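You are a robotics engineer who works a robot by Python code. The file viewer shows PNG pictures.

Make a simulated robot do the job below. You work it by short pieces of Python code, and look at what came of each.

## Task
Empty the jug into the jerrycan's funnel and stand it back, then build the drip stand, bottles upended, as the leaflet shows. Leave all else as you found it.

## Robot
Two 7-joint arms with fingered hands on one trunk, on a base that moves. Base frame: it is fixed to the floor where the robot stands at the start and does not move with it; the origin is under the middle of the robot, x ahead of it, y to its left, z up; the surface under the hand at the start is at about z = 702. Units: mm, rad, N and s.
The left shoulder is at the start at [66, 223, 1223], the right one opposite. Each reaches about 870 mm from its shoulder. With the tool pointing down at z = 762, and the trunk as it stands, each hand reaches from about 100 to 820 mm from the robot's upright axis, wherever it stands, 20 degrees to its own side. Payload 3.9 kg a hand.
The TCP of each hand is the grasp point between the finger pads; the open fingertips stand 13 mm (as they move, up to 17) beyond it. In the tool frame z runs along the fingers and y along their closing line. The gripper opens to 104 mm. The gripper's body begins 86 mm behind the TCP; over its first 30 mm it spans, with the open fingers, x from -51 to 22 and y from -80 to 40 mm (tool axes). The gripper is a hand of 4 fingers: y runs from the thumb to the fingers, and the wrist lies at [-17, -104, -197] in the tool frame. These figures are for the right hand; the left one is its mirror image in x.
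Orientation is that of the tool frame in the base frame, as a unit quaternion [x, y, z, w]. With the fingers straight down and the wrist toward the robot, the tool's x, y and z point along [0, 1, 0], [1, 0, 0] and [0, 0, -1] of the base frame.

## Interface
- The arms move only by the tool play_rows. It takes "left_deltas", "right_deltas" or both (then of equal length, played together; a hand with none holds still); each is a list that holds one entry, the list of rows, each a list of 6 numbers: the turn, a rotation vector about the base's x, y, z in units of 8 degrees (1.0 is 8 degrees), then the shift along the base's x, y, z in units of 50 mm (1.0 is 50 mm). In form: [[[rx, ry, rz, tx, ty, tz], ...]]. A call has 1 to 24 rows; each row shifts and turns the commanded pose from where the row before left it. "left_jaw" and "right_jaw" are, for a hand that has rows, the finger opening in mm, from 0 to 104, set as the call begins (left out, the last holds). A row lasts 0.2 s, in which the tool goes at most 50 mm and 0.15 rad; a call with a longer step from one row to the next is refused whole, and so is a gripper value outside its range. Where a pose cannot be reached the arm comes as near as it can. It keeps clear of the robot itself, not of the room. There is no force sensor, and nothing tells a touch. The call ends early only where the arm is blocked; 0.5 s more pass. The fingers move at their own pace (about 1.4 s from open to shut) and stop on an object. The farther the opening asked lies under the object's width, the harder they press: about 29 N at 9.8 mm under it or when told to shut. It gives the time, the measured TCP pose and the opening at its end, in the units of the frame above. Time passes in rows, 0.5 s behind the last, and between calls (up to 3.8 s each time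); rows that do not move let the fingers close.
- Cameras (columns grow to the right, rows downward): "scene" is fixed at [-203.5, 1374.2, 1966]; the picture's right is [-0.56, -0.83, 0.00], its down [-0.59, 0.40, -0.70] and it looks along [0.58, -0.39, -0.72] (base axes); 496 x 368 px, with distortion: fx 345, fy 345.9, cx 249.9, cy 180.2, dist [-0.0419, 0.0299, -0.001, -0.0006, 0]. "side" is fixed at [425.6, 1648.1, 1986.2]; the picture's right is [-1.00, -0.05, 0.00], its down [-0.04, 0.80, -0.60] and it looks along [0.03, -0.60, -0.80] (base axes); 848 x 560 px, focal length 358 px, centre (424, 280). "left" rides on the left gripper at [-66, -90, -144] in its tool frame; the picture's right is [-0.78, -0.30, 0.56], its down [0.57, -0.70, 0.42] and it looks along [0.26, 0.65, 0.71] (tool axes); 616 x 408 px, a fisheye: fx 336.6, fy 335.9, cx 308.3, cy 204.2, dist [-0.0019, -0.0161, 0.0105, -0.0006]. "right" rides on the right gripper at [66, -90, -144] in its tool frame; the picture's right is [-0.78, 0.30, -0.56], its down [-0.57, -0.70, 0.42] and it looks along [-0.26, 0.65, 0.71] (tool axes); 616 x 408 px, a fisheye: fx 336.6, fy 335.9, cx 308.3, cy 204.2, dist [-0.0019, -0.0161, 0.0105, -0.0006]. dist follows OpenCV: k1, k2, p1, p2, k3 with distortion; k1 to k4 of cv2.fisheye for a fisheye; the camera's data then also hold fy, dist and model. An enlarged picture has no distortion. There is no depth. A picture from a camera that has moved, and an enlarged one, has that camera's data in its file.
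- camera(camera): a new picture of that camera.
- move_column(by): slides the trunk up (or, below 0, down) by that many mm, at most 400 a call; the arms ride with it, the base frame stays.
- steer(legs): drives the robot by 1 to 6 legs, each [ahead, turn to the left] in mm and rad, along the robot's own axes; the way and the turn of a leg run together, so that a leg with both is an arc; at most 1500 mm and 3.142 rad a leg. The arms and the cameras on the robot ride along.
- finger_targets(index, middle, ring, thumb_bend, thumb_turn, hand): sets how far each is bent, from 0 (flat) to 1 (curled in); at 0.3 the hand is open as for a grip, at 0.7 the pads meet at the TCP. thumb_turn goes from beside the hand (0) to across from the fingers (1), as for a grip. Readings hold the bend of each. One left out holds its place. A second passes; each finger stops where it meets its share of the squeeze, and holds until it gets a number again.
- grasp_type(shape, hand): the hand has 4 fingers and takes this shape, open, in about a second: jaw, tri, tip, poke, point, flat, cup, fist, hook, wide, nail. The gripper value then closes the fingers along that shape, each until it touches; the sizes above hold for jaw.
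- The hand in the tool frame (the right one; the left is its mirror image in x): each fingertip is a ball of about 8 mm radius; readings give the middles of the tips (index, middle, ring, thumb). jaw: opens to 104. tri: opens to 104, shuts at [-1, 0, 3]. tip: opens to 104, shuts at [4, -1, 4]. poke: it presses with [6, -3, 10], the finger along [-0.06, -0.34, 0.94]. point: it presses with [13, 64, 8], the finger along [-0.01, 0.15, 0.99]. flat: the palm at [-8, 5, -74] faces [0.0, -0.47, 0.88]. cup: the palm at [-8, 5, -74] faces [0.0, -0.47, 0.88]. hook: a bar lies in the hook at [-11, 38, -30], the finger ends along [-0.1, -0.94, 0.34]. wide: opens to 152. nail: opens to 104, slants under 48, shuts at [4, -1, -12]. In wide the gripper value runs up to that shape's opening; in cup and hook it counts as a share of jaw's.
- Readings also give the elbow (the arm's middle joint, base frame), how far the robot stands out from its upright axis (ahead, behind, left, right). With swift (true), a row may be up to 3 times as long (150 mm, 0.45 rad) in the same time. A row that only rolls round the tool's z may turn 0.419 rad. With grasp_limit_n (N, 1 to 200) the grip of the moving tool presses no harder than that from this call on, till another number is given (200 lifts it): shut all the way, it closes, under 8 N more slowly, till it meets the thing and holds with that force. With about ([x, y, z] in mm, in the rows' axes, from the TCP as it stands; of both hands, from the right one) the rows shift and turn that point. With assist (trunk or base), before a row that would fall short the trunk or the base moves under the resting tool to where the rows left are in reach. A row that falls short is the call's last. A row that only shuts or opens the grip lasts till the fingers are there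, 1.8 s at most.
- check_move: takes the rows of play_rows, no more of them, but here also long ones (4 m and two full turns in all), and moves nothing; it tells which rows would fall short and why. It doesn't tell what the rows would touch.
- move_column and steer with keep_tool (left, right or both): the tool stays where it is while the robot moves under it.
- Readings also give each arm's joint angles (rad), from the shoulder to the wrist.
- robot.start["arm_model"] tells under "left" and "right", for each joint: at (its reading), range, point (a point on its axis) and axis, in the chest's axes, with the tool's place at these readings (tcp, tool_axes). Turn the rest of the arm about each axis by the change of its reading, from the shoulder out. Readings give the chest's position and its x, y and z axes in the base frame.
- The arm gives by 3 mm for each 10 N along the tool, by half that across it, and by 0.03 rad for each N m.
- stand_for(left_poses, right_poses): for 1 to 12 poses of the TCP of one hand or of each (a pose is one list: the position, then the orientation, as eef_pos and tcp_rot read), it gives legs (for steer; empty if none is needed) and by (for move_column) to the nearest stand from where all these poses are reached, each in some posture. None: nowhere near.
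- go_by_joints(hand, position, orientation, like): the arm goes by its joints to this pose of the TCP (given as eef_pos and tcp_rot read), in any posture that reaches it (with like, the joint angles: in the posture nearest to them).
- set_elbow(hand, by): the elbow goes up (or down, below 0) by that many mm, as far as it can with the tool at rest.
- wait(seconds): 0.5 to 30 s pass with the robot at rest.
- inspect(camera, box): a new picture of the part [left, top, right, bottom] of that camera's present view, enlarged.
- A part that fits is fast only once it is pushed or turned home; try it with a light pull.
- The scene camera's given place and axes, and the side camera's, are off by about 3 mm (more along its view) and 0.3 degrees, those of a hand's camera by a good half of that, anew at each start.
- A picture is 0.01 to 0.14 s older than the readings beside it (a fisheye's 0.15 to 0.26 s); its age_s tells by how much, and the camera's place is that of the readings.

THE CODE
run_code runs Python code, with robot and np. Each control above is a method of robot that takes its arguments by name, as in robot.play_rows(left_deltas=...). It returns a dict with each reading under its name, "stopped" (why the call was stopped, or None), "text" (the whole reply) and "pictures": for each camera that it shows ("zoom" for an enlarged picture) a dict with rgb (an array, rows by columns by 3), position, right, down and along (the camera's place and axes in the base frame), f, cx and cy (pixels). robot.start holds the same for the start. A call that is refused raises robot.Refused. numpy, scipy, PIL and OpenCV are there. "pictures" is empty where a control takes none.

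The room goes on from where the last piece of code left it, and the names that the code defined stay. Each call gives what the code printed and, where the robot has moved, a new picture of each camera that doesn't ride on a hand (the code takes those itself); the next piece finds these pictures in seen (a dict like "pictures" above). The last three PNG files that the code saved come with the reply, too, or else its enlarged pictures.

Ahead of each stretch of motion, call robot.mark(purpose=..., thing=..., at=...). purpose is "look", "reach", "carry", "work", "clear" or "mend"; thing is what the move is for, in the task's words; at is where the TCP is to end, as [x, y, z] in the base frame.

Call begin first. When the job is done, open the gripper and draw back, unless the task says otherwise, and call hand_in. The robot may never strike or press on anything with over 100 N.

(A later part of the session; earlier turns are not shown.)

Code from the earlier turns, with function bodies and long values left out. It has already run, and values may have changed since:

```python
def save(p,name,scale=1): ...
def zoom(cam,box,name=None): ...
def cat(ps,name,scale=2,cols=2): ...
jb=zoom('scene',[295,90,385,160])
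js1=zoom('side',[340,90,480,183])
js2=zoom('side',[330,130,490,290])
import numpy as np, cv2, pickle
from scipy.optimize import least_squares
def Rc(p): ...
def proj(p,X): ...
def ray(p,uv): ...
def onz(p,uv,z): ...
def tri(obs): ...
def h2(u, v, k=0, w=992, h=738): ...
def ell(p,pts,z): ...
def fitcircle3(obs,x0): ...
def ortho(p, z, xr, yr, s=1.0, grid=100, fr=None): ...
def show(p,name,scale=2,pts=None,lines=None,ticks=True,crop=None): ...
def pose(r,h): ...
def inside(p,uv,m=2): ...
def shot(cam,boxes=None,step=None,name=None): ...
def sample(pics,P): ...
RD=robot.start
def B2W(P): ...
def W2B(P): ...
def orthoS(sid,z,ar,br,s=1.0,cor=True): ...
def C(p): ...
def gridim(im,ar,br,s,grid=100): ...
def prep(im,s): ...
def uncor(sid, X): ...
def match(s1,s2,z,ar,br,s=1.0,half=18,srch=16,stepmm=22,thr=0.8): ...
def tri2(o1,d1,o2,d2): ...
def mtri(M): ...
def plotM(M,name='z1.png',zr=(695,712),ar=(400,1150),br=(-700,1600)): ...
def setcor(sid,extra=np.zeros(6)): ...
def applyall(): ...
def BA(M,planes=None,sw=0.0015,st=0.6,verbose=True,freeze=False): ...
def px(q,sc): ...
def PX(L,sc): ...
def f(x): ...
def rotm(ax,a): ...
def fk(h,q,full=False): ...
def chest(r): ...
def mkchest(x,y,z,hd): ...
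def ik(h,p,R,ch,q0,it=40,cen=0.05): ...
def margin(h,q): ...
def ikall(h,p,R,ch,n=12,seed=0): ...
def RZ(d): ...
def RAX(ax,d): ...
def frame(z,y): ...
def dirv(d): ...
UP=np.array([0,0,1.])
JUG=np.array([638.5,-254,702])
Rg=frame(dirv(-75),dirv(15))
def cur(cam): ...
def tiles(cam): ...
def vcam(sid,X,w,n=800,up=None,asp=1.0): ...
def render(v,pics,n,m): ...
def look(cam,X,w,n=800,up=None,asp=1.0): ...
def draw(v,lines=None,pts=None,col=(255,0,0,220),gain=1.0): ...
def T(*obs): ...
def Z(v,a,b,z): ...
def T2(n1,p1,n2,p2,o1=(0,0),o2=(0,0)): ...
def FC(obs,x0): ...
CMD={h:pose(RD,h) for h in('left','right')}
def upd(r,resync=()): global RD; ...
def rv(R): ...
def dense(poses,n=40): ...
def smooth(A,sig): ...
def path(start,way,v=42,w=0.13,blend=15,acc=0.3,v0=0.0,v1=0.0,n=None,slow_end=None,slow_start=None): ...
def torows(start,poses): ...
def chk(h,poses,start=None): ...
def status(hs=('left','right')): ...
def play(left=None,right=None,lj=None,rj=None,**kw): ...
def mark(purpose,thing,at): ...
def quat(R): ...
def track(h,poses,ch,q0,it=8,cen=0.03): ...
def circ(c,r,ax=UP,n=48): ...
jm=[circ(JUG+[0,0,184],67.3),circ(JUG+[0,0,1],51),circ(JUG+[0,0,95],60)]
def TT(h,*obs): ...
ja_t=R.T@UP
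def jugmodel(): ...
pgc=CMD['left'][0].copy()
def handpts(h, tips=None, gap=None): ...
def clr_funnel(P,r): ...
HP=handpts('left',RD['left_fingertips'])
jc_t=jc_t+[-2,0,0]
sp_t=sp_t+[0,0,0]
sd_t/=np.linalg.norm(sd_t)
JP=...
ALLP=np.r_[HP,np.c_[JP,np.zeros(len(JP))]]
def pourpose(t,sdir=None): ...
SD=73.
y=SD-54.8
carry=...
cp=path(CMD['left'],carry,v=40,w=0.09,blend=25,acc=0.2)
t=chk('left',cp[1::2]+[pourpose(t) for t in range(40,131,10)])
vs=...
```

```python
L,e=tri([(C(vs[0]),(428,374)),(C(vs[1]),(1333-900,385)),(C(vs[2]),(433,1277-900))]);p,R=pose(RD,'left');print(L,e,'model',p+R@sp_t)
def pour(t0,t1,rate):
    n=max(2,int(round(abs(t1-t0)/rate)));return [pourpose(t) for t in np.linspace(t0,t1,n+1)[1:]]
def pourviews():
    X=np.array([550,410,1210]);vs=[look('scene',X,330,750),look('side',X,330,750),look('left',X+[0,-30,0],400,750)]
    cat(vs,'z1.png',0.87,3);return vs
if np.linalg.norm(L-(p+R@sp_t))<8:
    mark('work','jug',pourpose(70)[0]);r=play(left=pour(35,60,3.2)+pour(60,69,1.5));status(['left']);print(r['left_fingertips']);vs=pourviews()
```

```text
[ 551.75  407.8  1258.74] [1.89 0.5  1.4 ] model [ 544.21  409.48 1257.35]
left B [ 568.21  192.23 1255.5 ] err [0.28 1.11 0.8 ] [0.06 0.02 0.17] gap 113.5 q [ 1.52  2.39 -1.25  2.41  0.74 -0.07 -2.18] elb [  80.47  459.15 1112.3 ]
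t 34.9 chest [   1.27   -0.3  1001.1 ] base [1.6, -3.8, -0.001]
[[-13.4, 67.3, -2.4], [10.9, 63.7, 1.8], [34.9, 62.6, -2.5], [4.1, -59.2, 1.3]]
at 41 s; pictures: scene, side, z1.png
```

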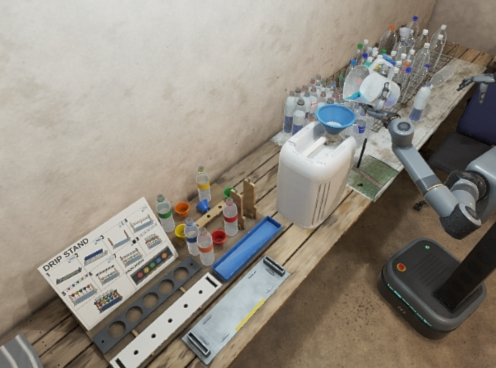

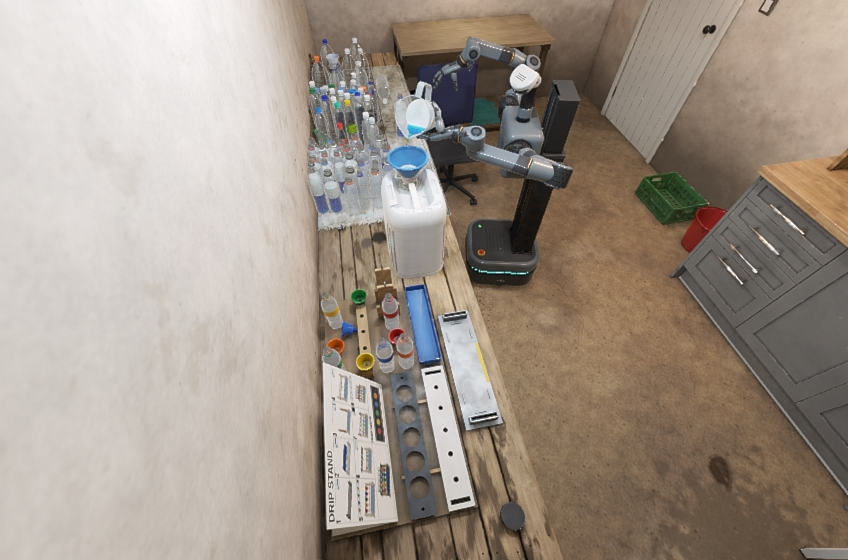

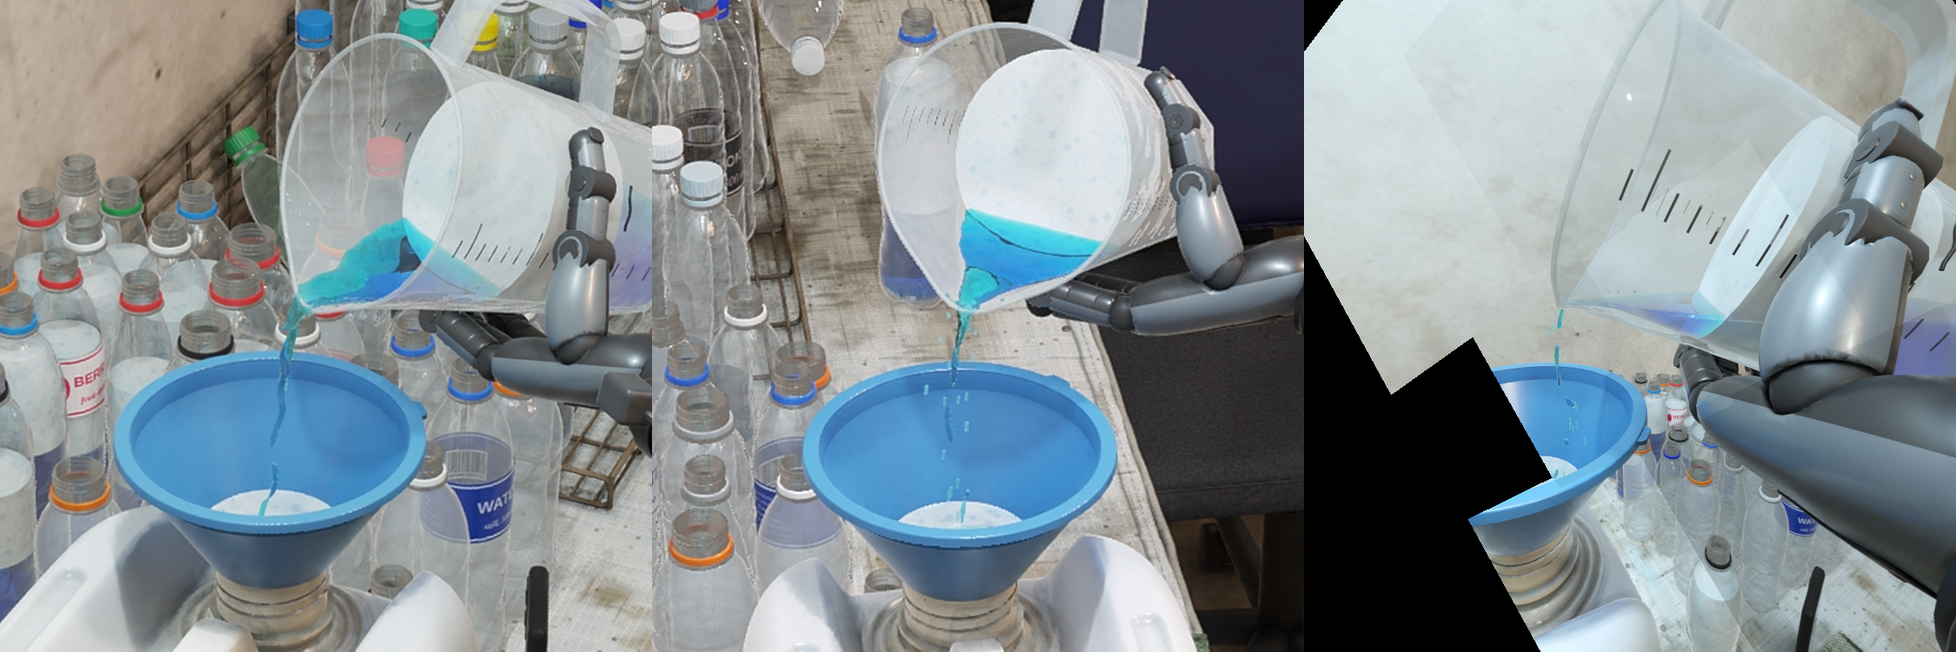

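```python
r=play(left=pour(69,78,0.5));status(['left']);print(r['left_fingertips'],r['left_bend']);vs=pourviews()
```

```text
left B [ 573.01  200.45 1261.1 ] err [0.17 0.9  0.1 ] [-0.25  0.15  0.07] gap 113.6 q [ 1.51  2.38 -1.21  2.4   0.83 -0.08 -2.08] elb [  82.61  457.73 1118.1 ]
t 49.2 chest [   0.76   -0.69 1001.1 ] base [1.6, -3.8, -0.001]
[[-13.4, 67.3, -2.4], [10.9, 63.7, 1.8], [34.9, 62.6, -2.5], [2.7, -58.5, 1.3]] [0.26, 0.28, 0.28, 0.17, 1.0]
at 55 s; pictures: scene, side, z1.png
```

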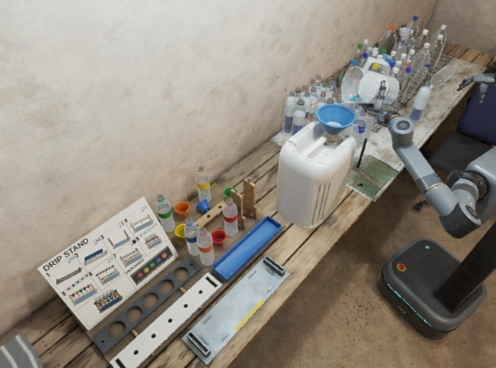

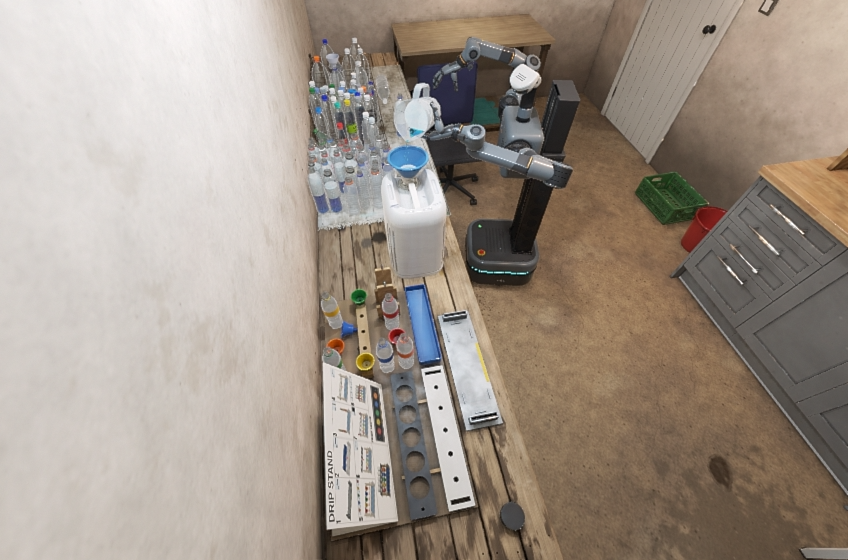

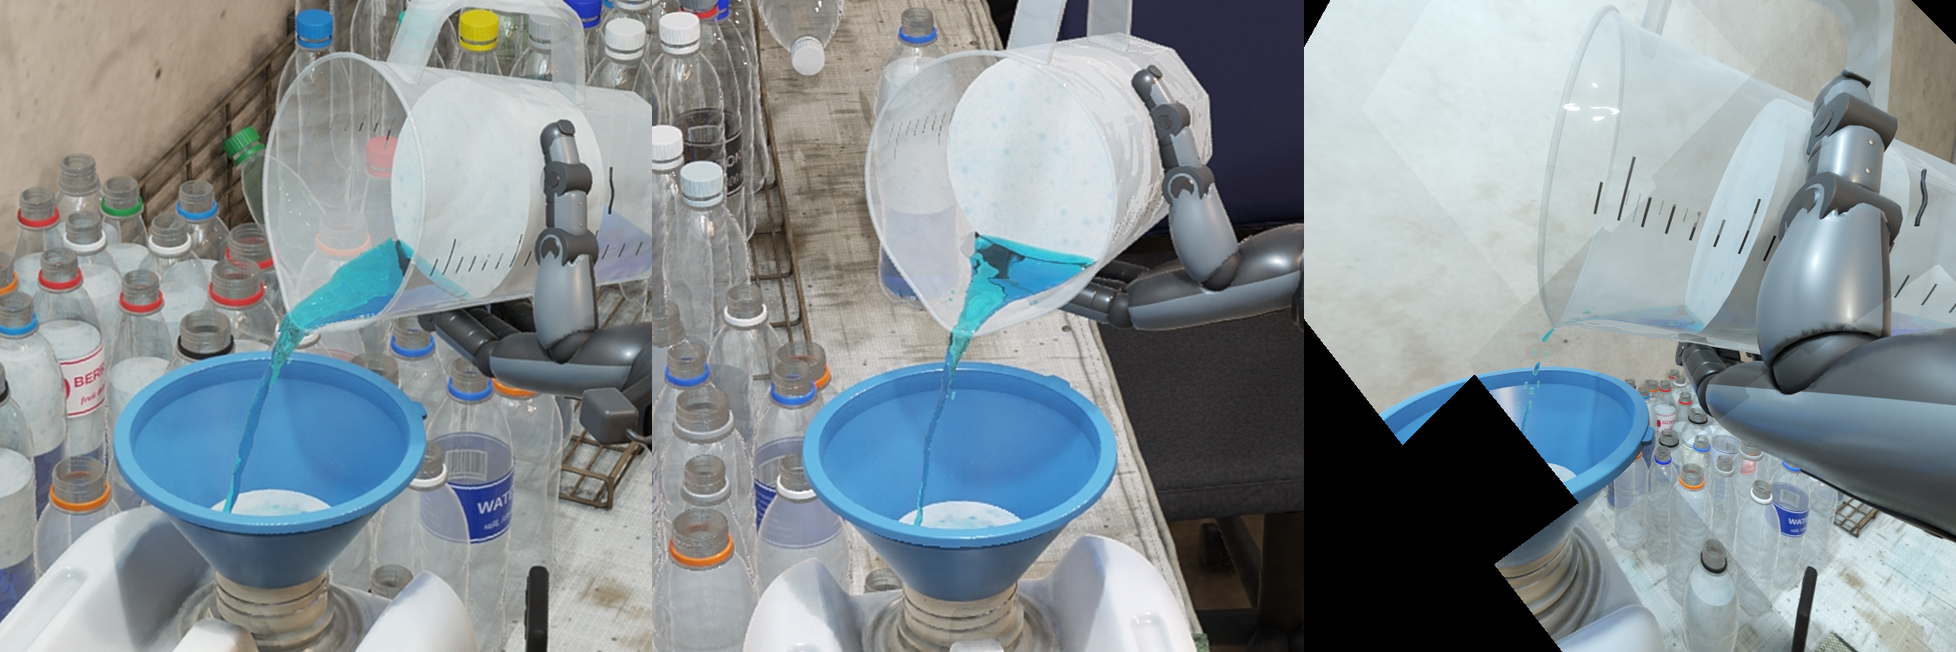

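```python
def pourpose(t,sdir=None):
    sdir=SD if sdir is None else sdir
    R=RAX(np.cross(UP,dirv(sdir)),t)@RZ(sdir-54.8)@Rg
    h=np.interp(t,[0,20,35,50,60,70,80,90,110,130],[115,110,97,79,65,50,38,30,26,26]);back=np.interp(t,[0,20,35,50,70,78,82,95,110,130],[125,75,42,32,26,24.4,32,32,20,8])
    L=np.array([555,449,1162+h])-back*dirv(sdir);return L-R@sp_t,R
r=play(left=pour(78,86,0.6)+pour(86,97,1.1));status(['left']);print(r['left_fingertips'],r['left_bend']);vs=pourviews()
```

```text
left B [ 583.21  215.01 1281.5 ] err [ 0.87 -0.87  0.78] [ 0.07 -0.02 -0.01] gap 113.1 q [ 1.4   2.38 -1.02  2.36  1.17 -0.11 -1.99] elb [  81.53  451.41 1129.6 ]
t 65.4 chest [  -0.14   -0.17 1002.3 ] base [1.6, -3.8, -0.001]
[[-13.8, 65.9, -1.9], [10.9, 63.7, 1.8], [34.9, 62.6, -2.5], [3.0, -60.4, 0.9]] [0.27, 0.28, 0.28, 0.17, 1.0]
at 68 s; pictures: scene, side, z1.png
```

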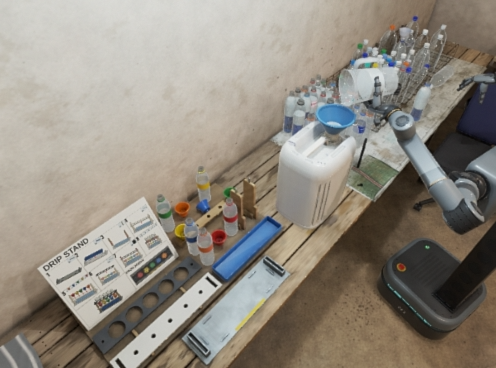

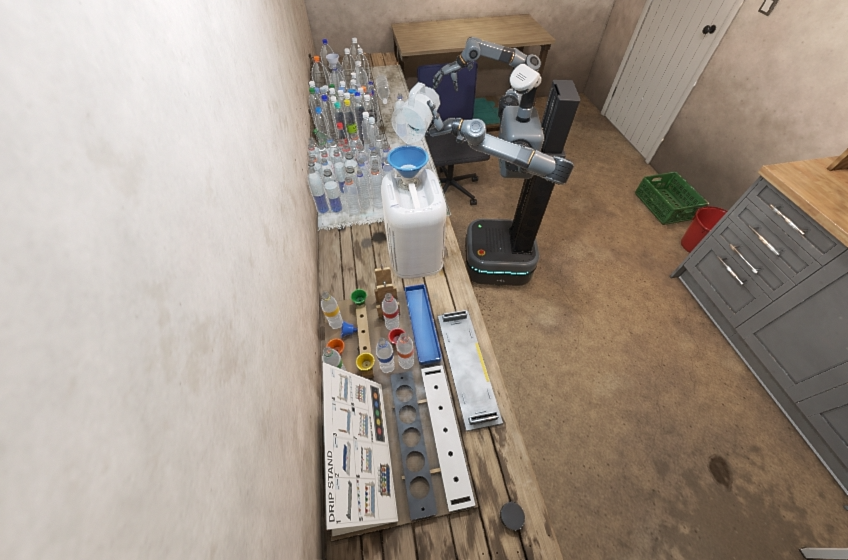

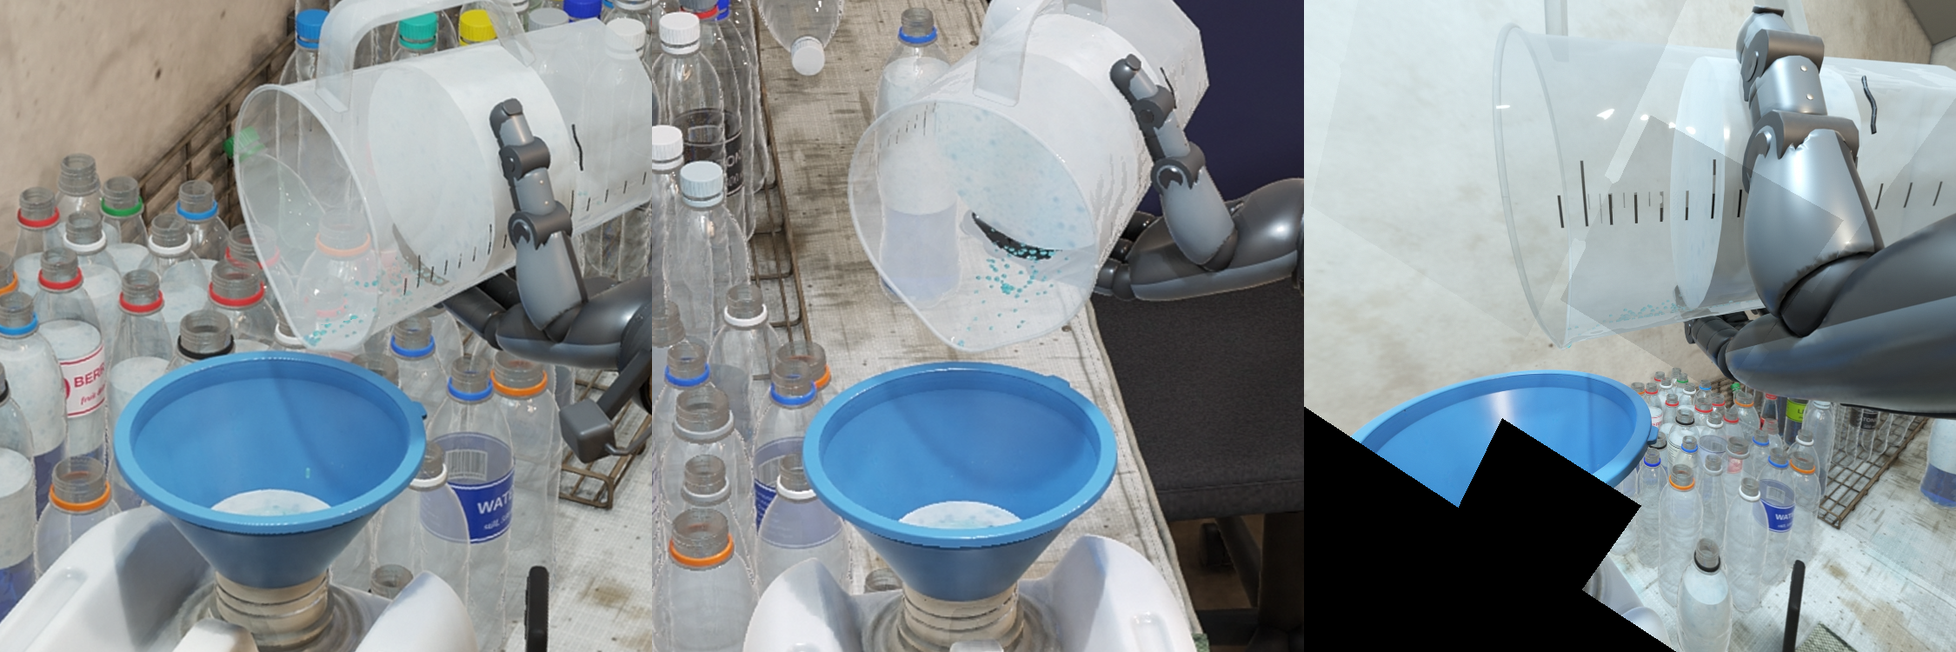

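```python
r=play(left=pour(97,122,2.5)+[pourpose(122)]*8);status(['left']);print(r['left_fingertips'],r['left_bend'])
X=np.array([545,400,1270]);vs=[look('scene',X,330,900),look('side',X,330,900),look('left',X,400,900)];cat(vs,'z1.png',1,2)
```

```text
left B [ 614.62  271.42 1304.2 ] err [ 0.41  0.8  -0.03] [-0.13 -0.   -0.18] gap 113.1 q [ 1.41  2.29 -0.89  2.16  1.89 -0.29 -2.23] elb [ 102.5   458.92 1133.5 ]
t 71.6 chest [  -0.24   -0.15 1001.9 ] base [1.6, -3.8, -0.001]
[[-13.1, 66.3, -1.1], [10.9, 63.7, 1.8], [34.9, 62.6, -2.5], [3.0, -60.4, 0.9]] [0.27, 0.28, 0.28, 0.17, 1.0]
at 72 s; pictures: scene, side, z1.png
```

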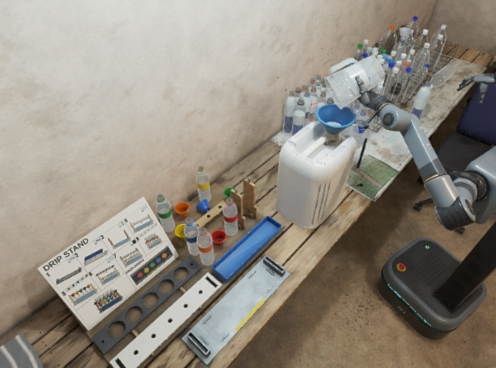

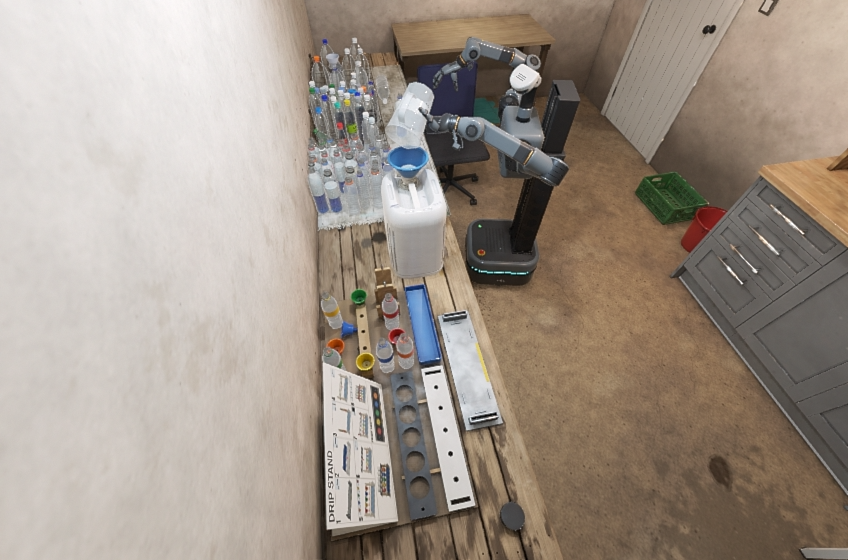

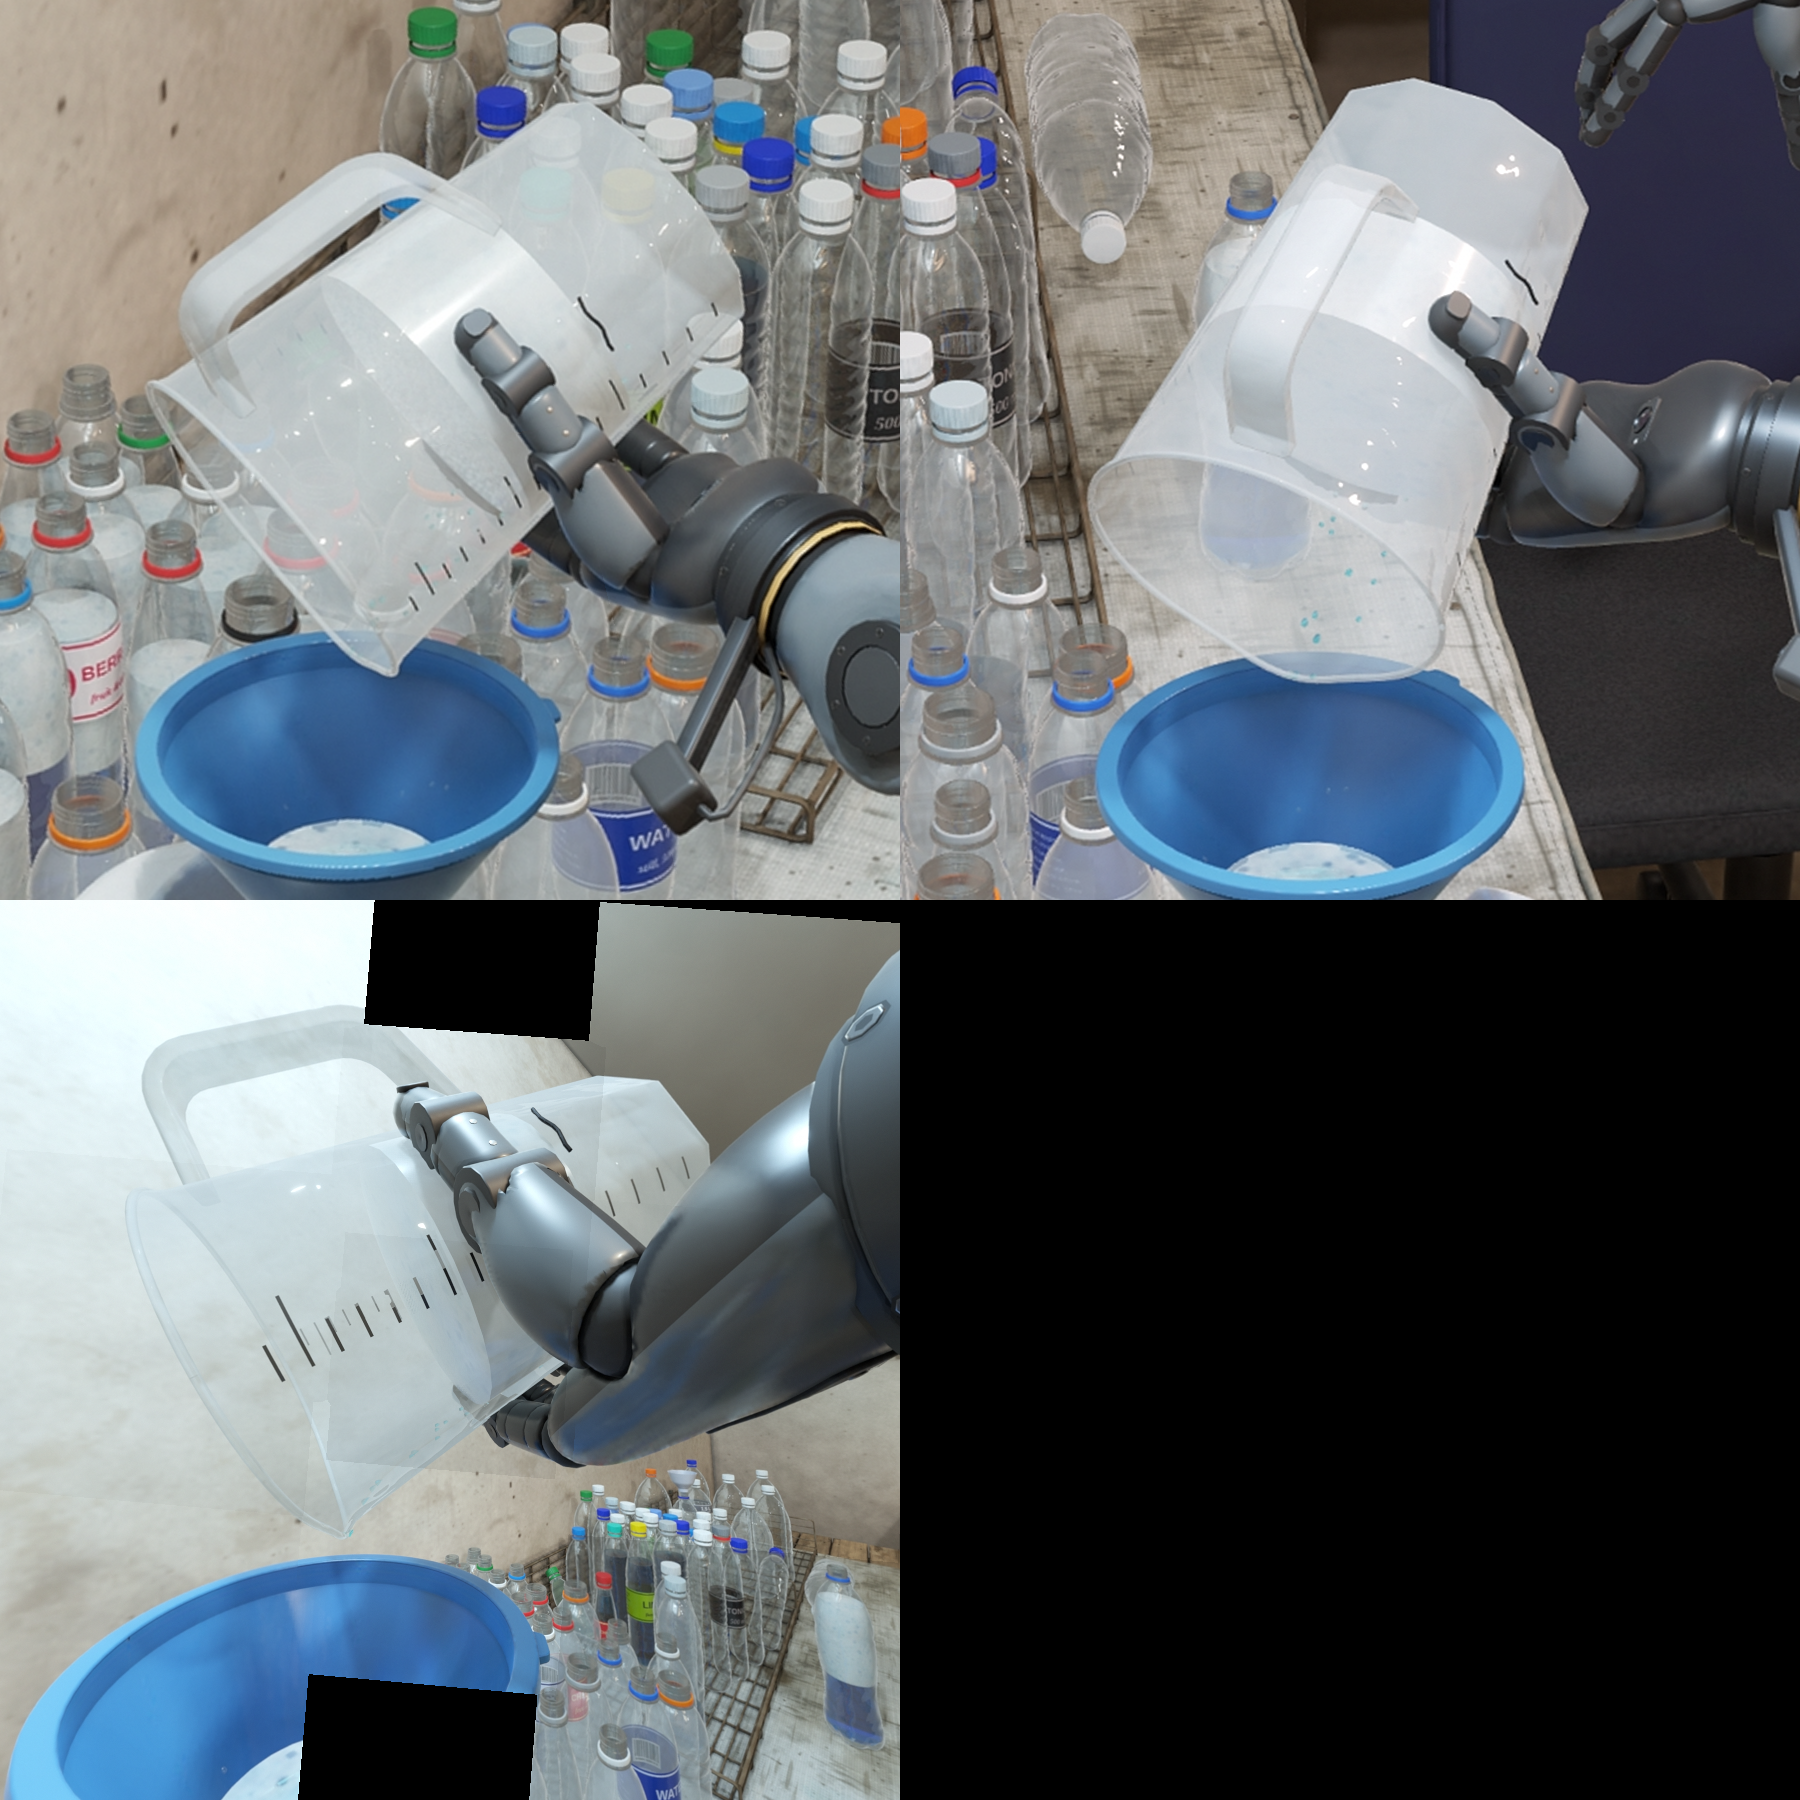

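```python
pb=np.r_[JUG[:2],pgc[2]]-Rg@np.array([0,jc_t[1],jc_t[2]])
back=[(pourpose(t)[0]+[0,0,np.interp(t,[30,90,122],[12,12,0])],pourpose(t)[1]) for t in(110,95,80,65,50,35,20)]+[carry[2],carry[1],(pb+[-15,45,135],Rg),(pb+[0,0,22],Rg)]
bp=path(CMD['left'],back,v=46,w=0.135,blend=20,acc=0.25);t=chk('left',bp);print(len(bp),t)
if 'fall short' not in t:
    mark('carry','jug',pb);r=play(left=bp);status(['left']);print(r['left_fingertips'])
    va=look('left',JUG+[0,0,115],330,900);vb=look('right',JUG+[0,0,115],300,900);vc=look('scene',JUG+[0,0,115],400,900);vd=look('side',JUG+[0,0,115],400,900)
    cat([draw(v,jugmodel()) for v in(va,vb,vc,vd)],'z1.png',1,2)
```

```text
33 every row is in reach
left fingertips at the last pose, as now bent (base frame): [[698.0, -235.0, 832.0], [697.0, -238.0, 808.0], [695.0, -235.0, 784.0], [577.0, -269.0, 816.0]]
left B [ 558.72 -392.56  820.  ] err [-0.88 -1.79  1.  ] [-0.06 -0.05  0.11] gap 121.4 q [ 1.23  0.27 -1.62  1.13 -0.85 -0.66 -2.35] elb [399.03 119.95 910.7 ]
t 79.4 chest [  -0.06    1.04 1003.2 ] base [1.6, -3.8, -0.001]
[[-13.1, 66.3, -1.1], [10.9, 63.7, 1.8], [34.9, 62.6, -2.5], [2.5, -60.8, 0.6]]
at 79 s; pictures: scene, side, z1.png
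```

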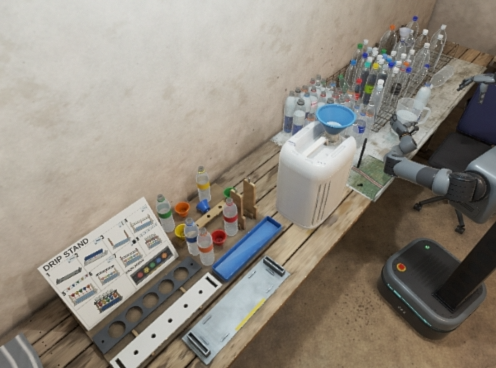

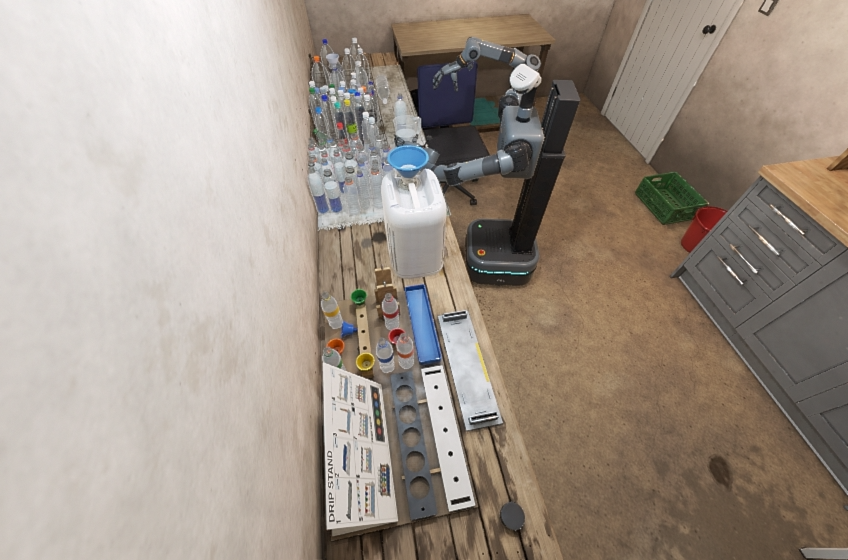

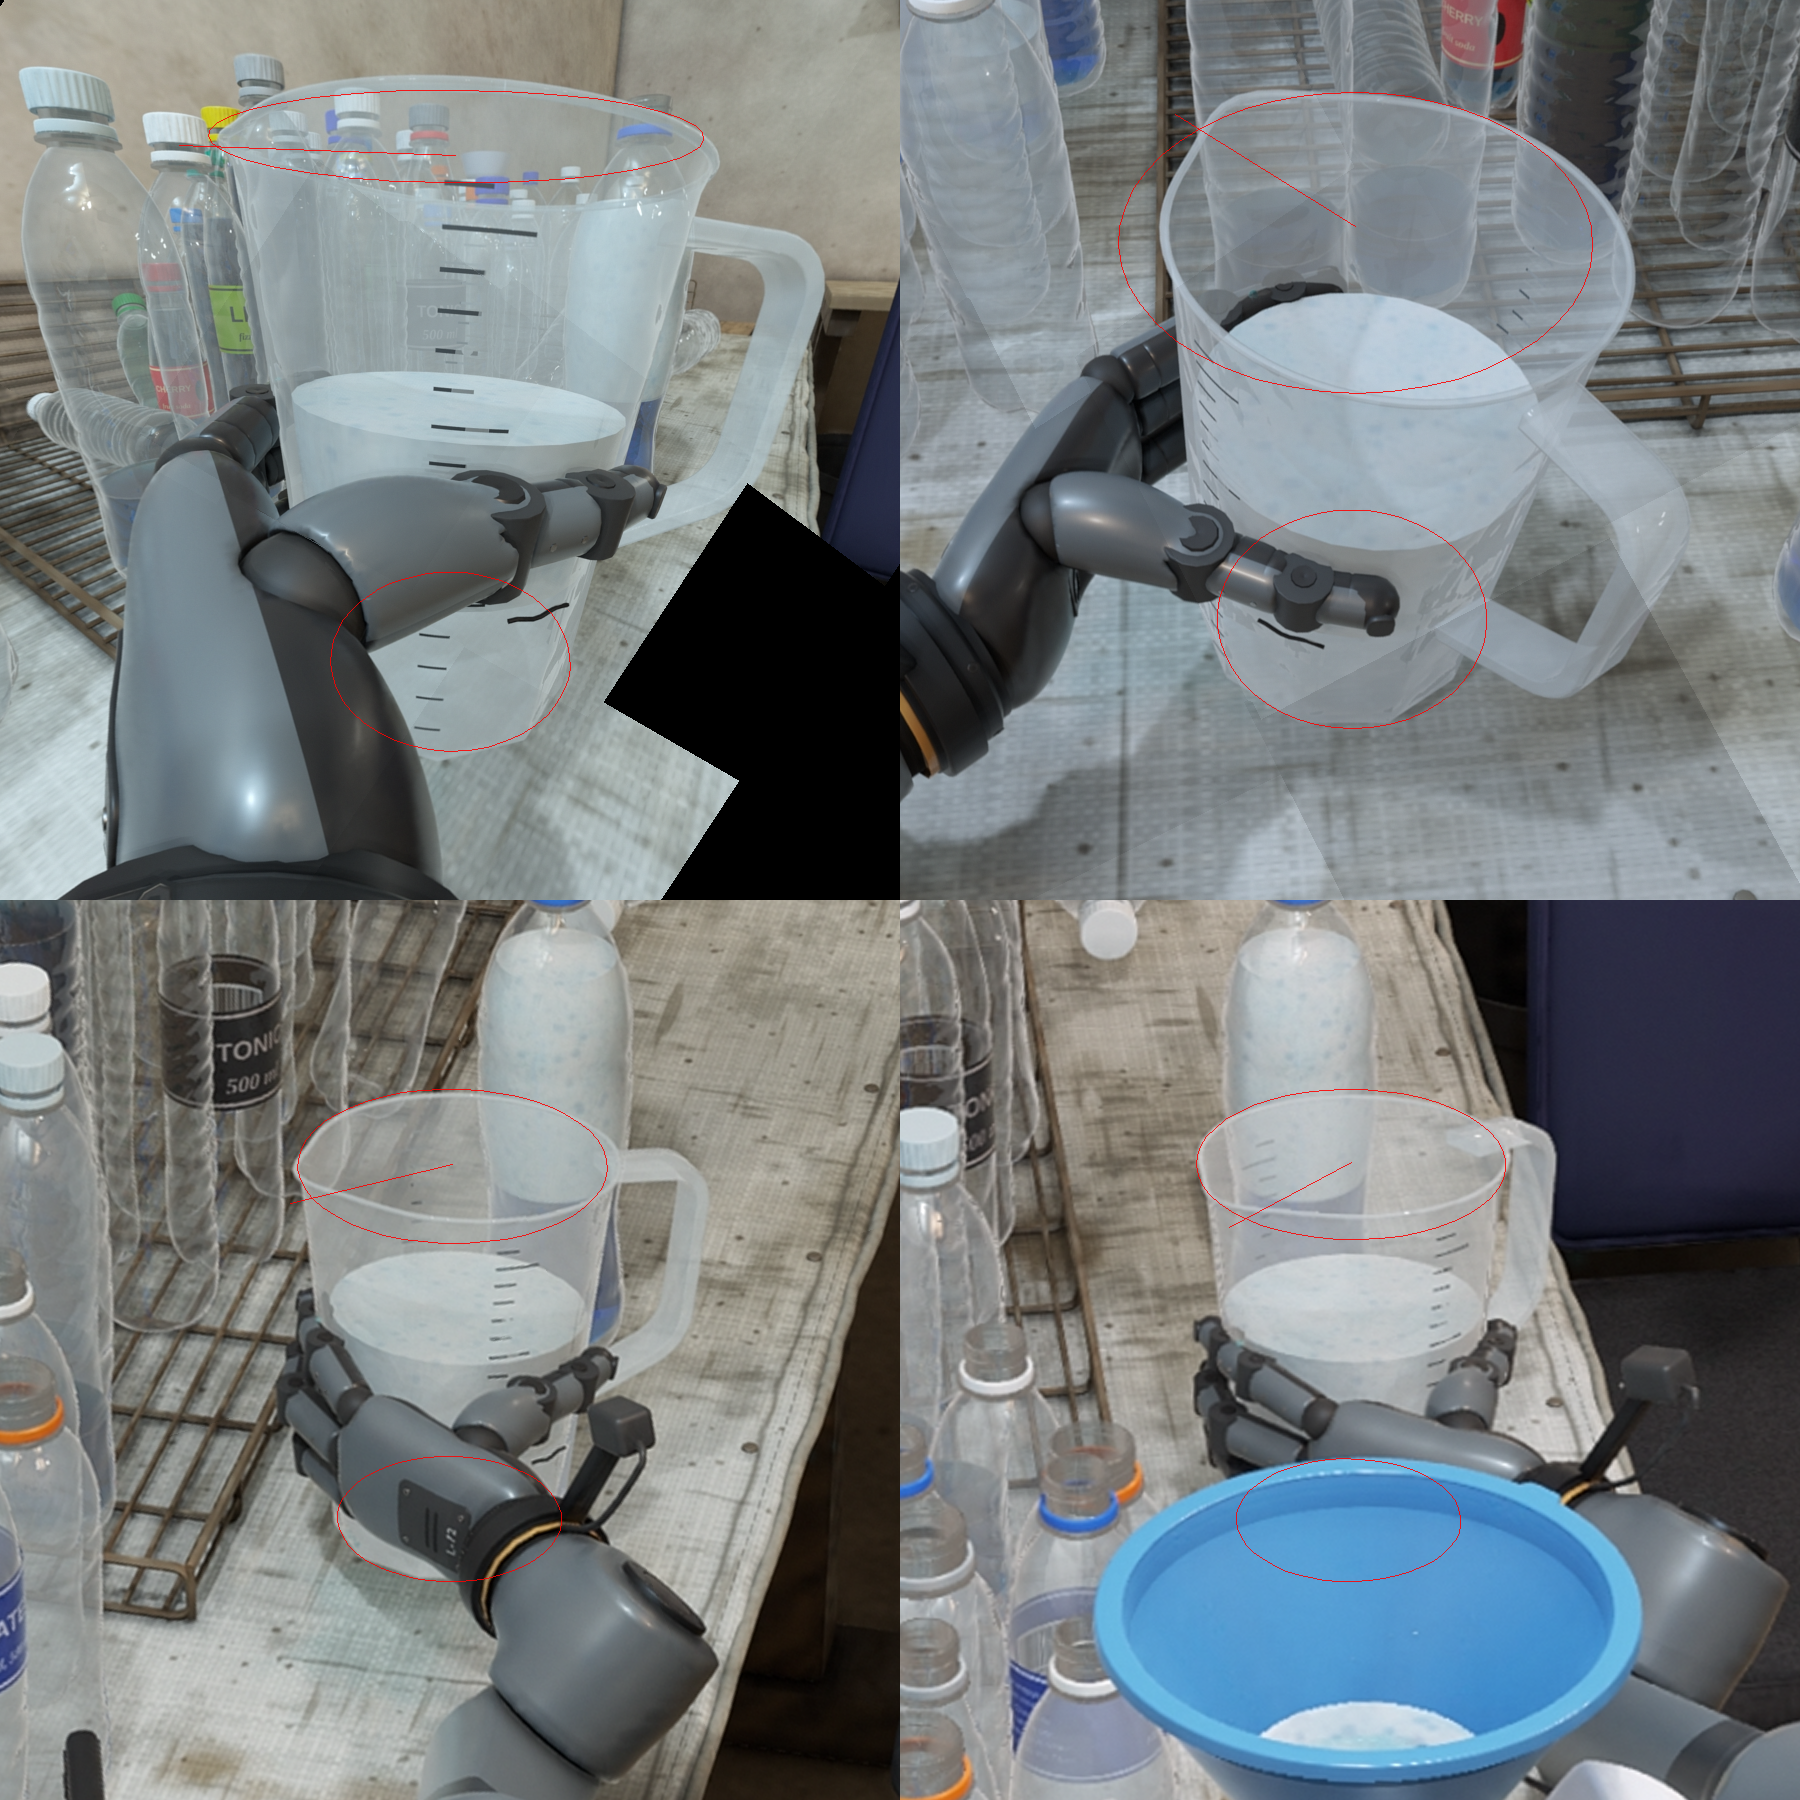

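```python
def fitcircle_free(obs,c0,r0,a0=UP,fixr=False):
    a0=np.array(a0,float);u=np.cross(a0,[1,.2,.1]);u/=np.linalg.norm(u);w=np.cross(a0,u)
    rs=[ray(p,q) for p,pts in obs for q in pts];O_=np.array([r[0] for r in rs]);D_=np.array([r[1] for r in rs])
    def ax(x): a=a0+x[3]*u+x[4]*w;return a/np.linalg.norm(a)
    def f(x):
        P=circ(x[:3],r0 if fixr else x[5],ax(x),720)
        d=np.linalg.norm(np.cross(P[None]-O_[:,None],D_[:,None]),axis=2);return np.r_[d.min(1),(x[5]-r0)*0.01]
    s=least_squares(f,np.r_[c0,0,0,r0],x_scale=[1,1,1,.02,.02,1]);return s.x[:3],ax(s.x),s.x[5],f(s.x)
o=[(C(vb),[(1370-900,100),(1500-900,130),(1600-900,205),(1632-900,275),(1585-900,362),(1470-900,402),(1360-900,397),(1240-900,355),(1175-900,290),(1163-900,230)]),
   (C(vc),[(470,1095-900),(550,1112-900),(610,1148-900),(617,1170-900),(585,1203-900),(520,1218-900),(450,1219-900),(370,1107-900)]),
   (C(vd),[(1350-900,1096-900),(1450-900,1118-900),(1505-900,1168-900),(1450-900,1208-900),(1360-900,1216-900),(1240-900,1117-900)]),
   (C(va),[(450,78),(600,95),(700,135),(717,165)])]
c,a,rr,res=fitcircle_free(o,JUG+[0,-8,208],67.5);print(c,a,rr,res);p,R=pose(RD,'left');print(R.T@a,np.degrees(np.arccos(a[2])))
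bot=c-185*a;print('bottom centre',bot)
```

```text
[ 638.46 -267.53  908.36] [ 0.01 -0.12  0.99] 67.30293181442889 [ 0.16  0.13  0.2   1.27  0.24  0.78  0.78  0.69  0.67  1.06  1.26  0.25  0.36  0.24  0.11  0.69  0.63  0.49  0.9   2.63  0.15  2.01  0.19  0.37  0.46  0.78
  0.51  0.03 -0.  ]
[-0.99 -0.02  0.12] 6.796515209688732
bottom centre [ 637.34 -245.66  724.66]
at 79 s; pictures: none, as the robot has not moved
```

```python
p,R=pose(RD,'left');bot_t=R.T@(bot-p)
Rs=RAX(np.cross(a,UP),3.0)@Rg
ps_=np.array([638.5,-250,702.3])-Rs@bot_t;print(ps_,Rs@(R.T@a))
mark('carry','jug',ps_)
r=play(left=path(CMD['left'],[(ps_+[0,0,8],Rs),(ps_,Rs)],v=7,blend=4));status(['left'])
mark('clear','jug',ps_)
r=play(left=[CMD['left']]*2,lj=152);print(r['left_finger_gap'],r['left_fingertips'])
vb=look('right',JUG+[0,0,95],300,900);vc=look('scene',JUG+[0,0,95],400,900)
cat([draw(v,jm) for v in(vb,vc)],'z1.png',1,2)
```

```text
[ 634.6  -254.02  797.97] [ 0.   -0.07  1.  ]
left B [ 558.4  -393.92  798.6 ] err [-1.42 -1.7   0.63] [ 0.05 -0.18  0.11] gap 120.6 q [ 1.2   0.21 -1.63  1.03 -0.97 -0.68 -2.2 ] elb [388.58 109.97 900.2 ]
t 81.2 chest [  -0.31    1.31 1003.2 ] base [1.6, -3.8, -0.001]
151.5 [[-15.0, 82.8, -15.1], [10.9, 82.8, -12.8], [37.1, 84.5, -16.1], [0.2, -84.4, -14.0]]
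at 83 s; pictures: scene, side, z1.png
```

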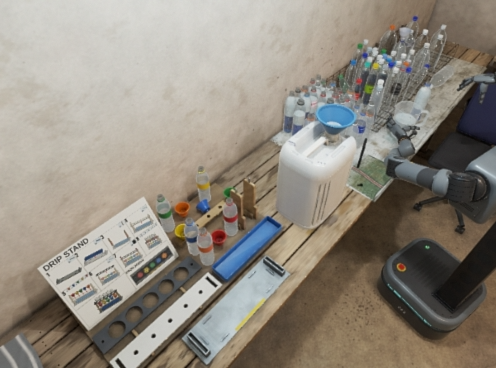

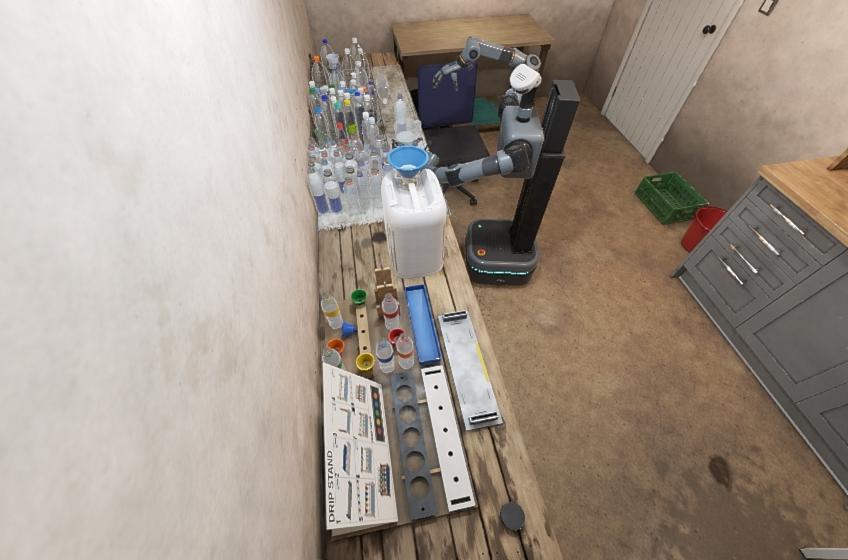

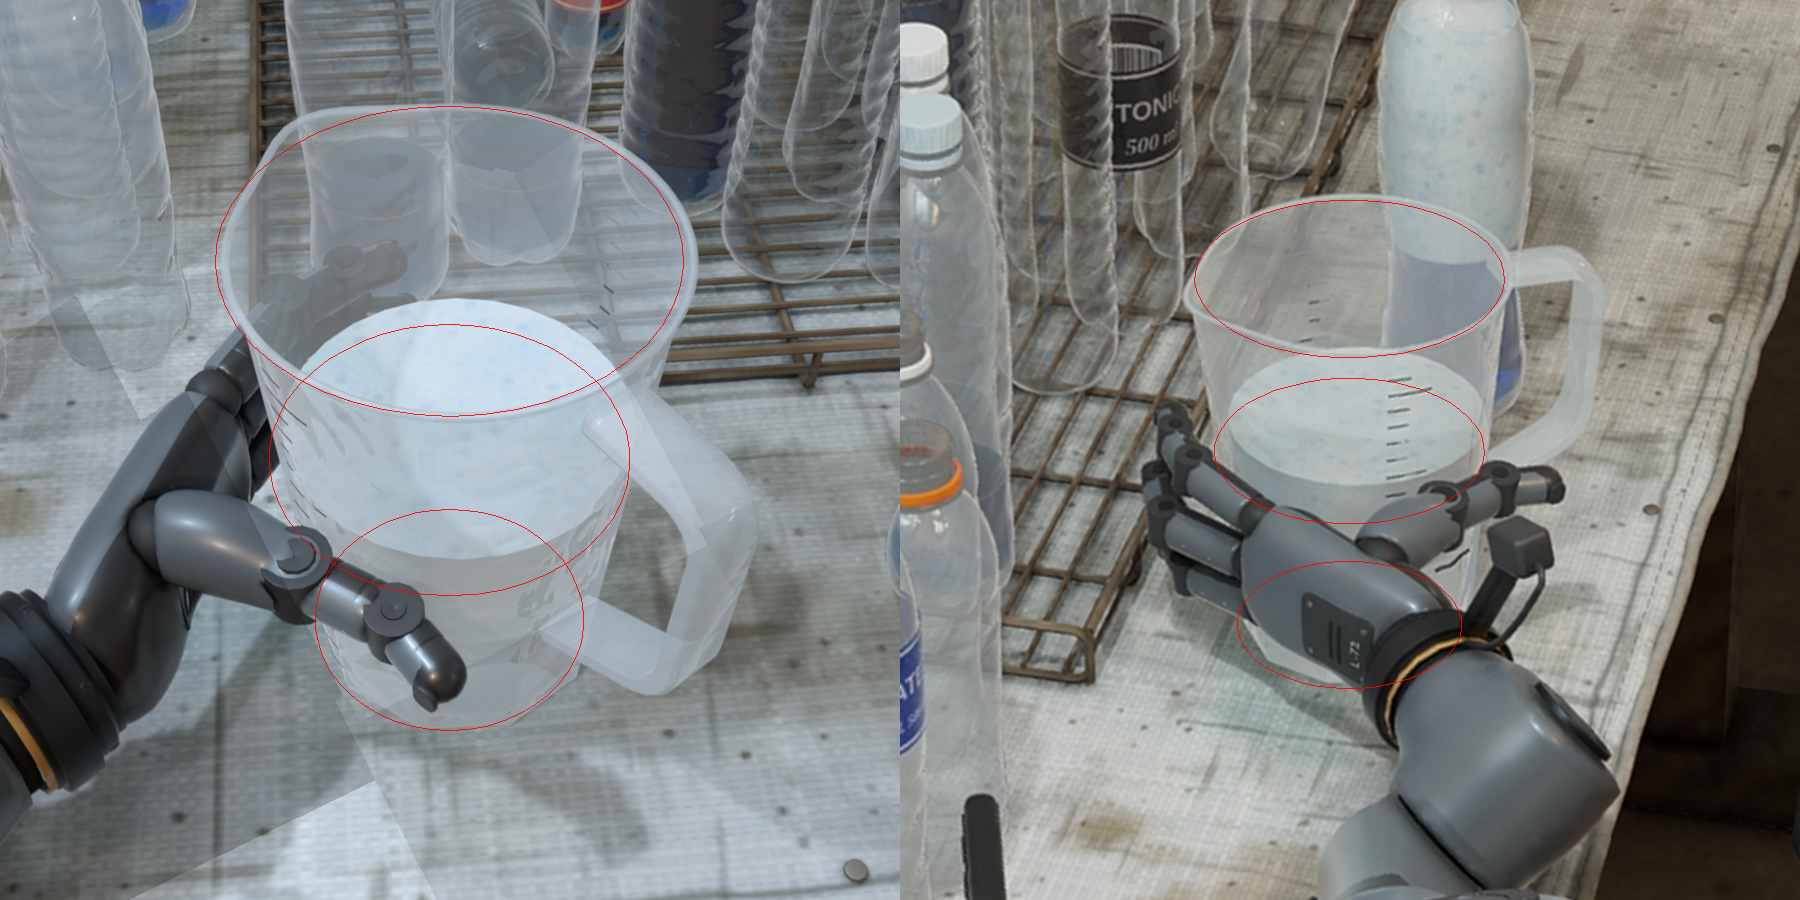

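```python
va=look('side',[0,0,950],900,900);vb=look('side',[100,100,200],900,900);vc=look('scene',[100,100,200],900,900);vd=look('scene',[0,0,950],900,900)
def box(lo,hi,f=lambda P:P):
    lo=np.array(lo,float);hi=np.array(hi,float);c=[[lo[0],lo[1]],[hi[0],lo[1]],[hi[0],hi[1]],[lo[0],hi[1]],[lo[0],lo[1]]]
    L=[[q+[z] for q in c] for z in(lo[2],hi[2])]+[[q+[lo[2]],q+[hi[2]]] for q in c[:4]];return [f(np.array(l)) for l in L]
bx=box([-110,-140,1003-230],[125,140,1003+100])+box([-225,-195,0],[200,195,260])+box([-70,-80,1003+200],[110,80,1003+400])
cat([draw(v,bx) for v in(va,vb,vd,vc)],'z1.png',1,2)
```

```text
at 83 s; pictures: z1.png
```

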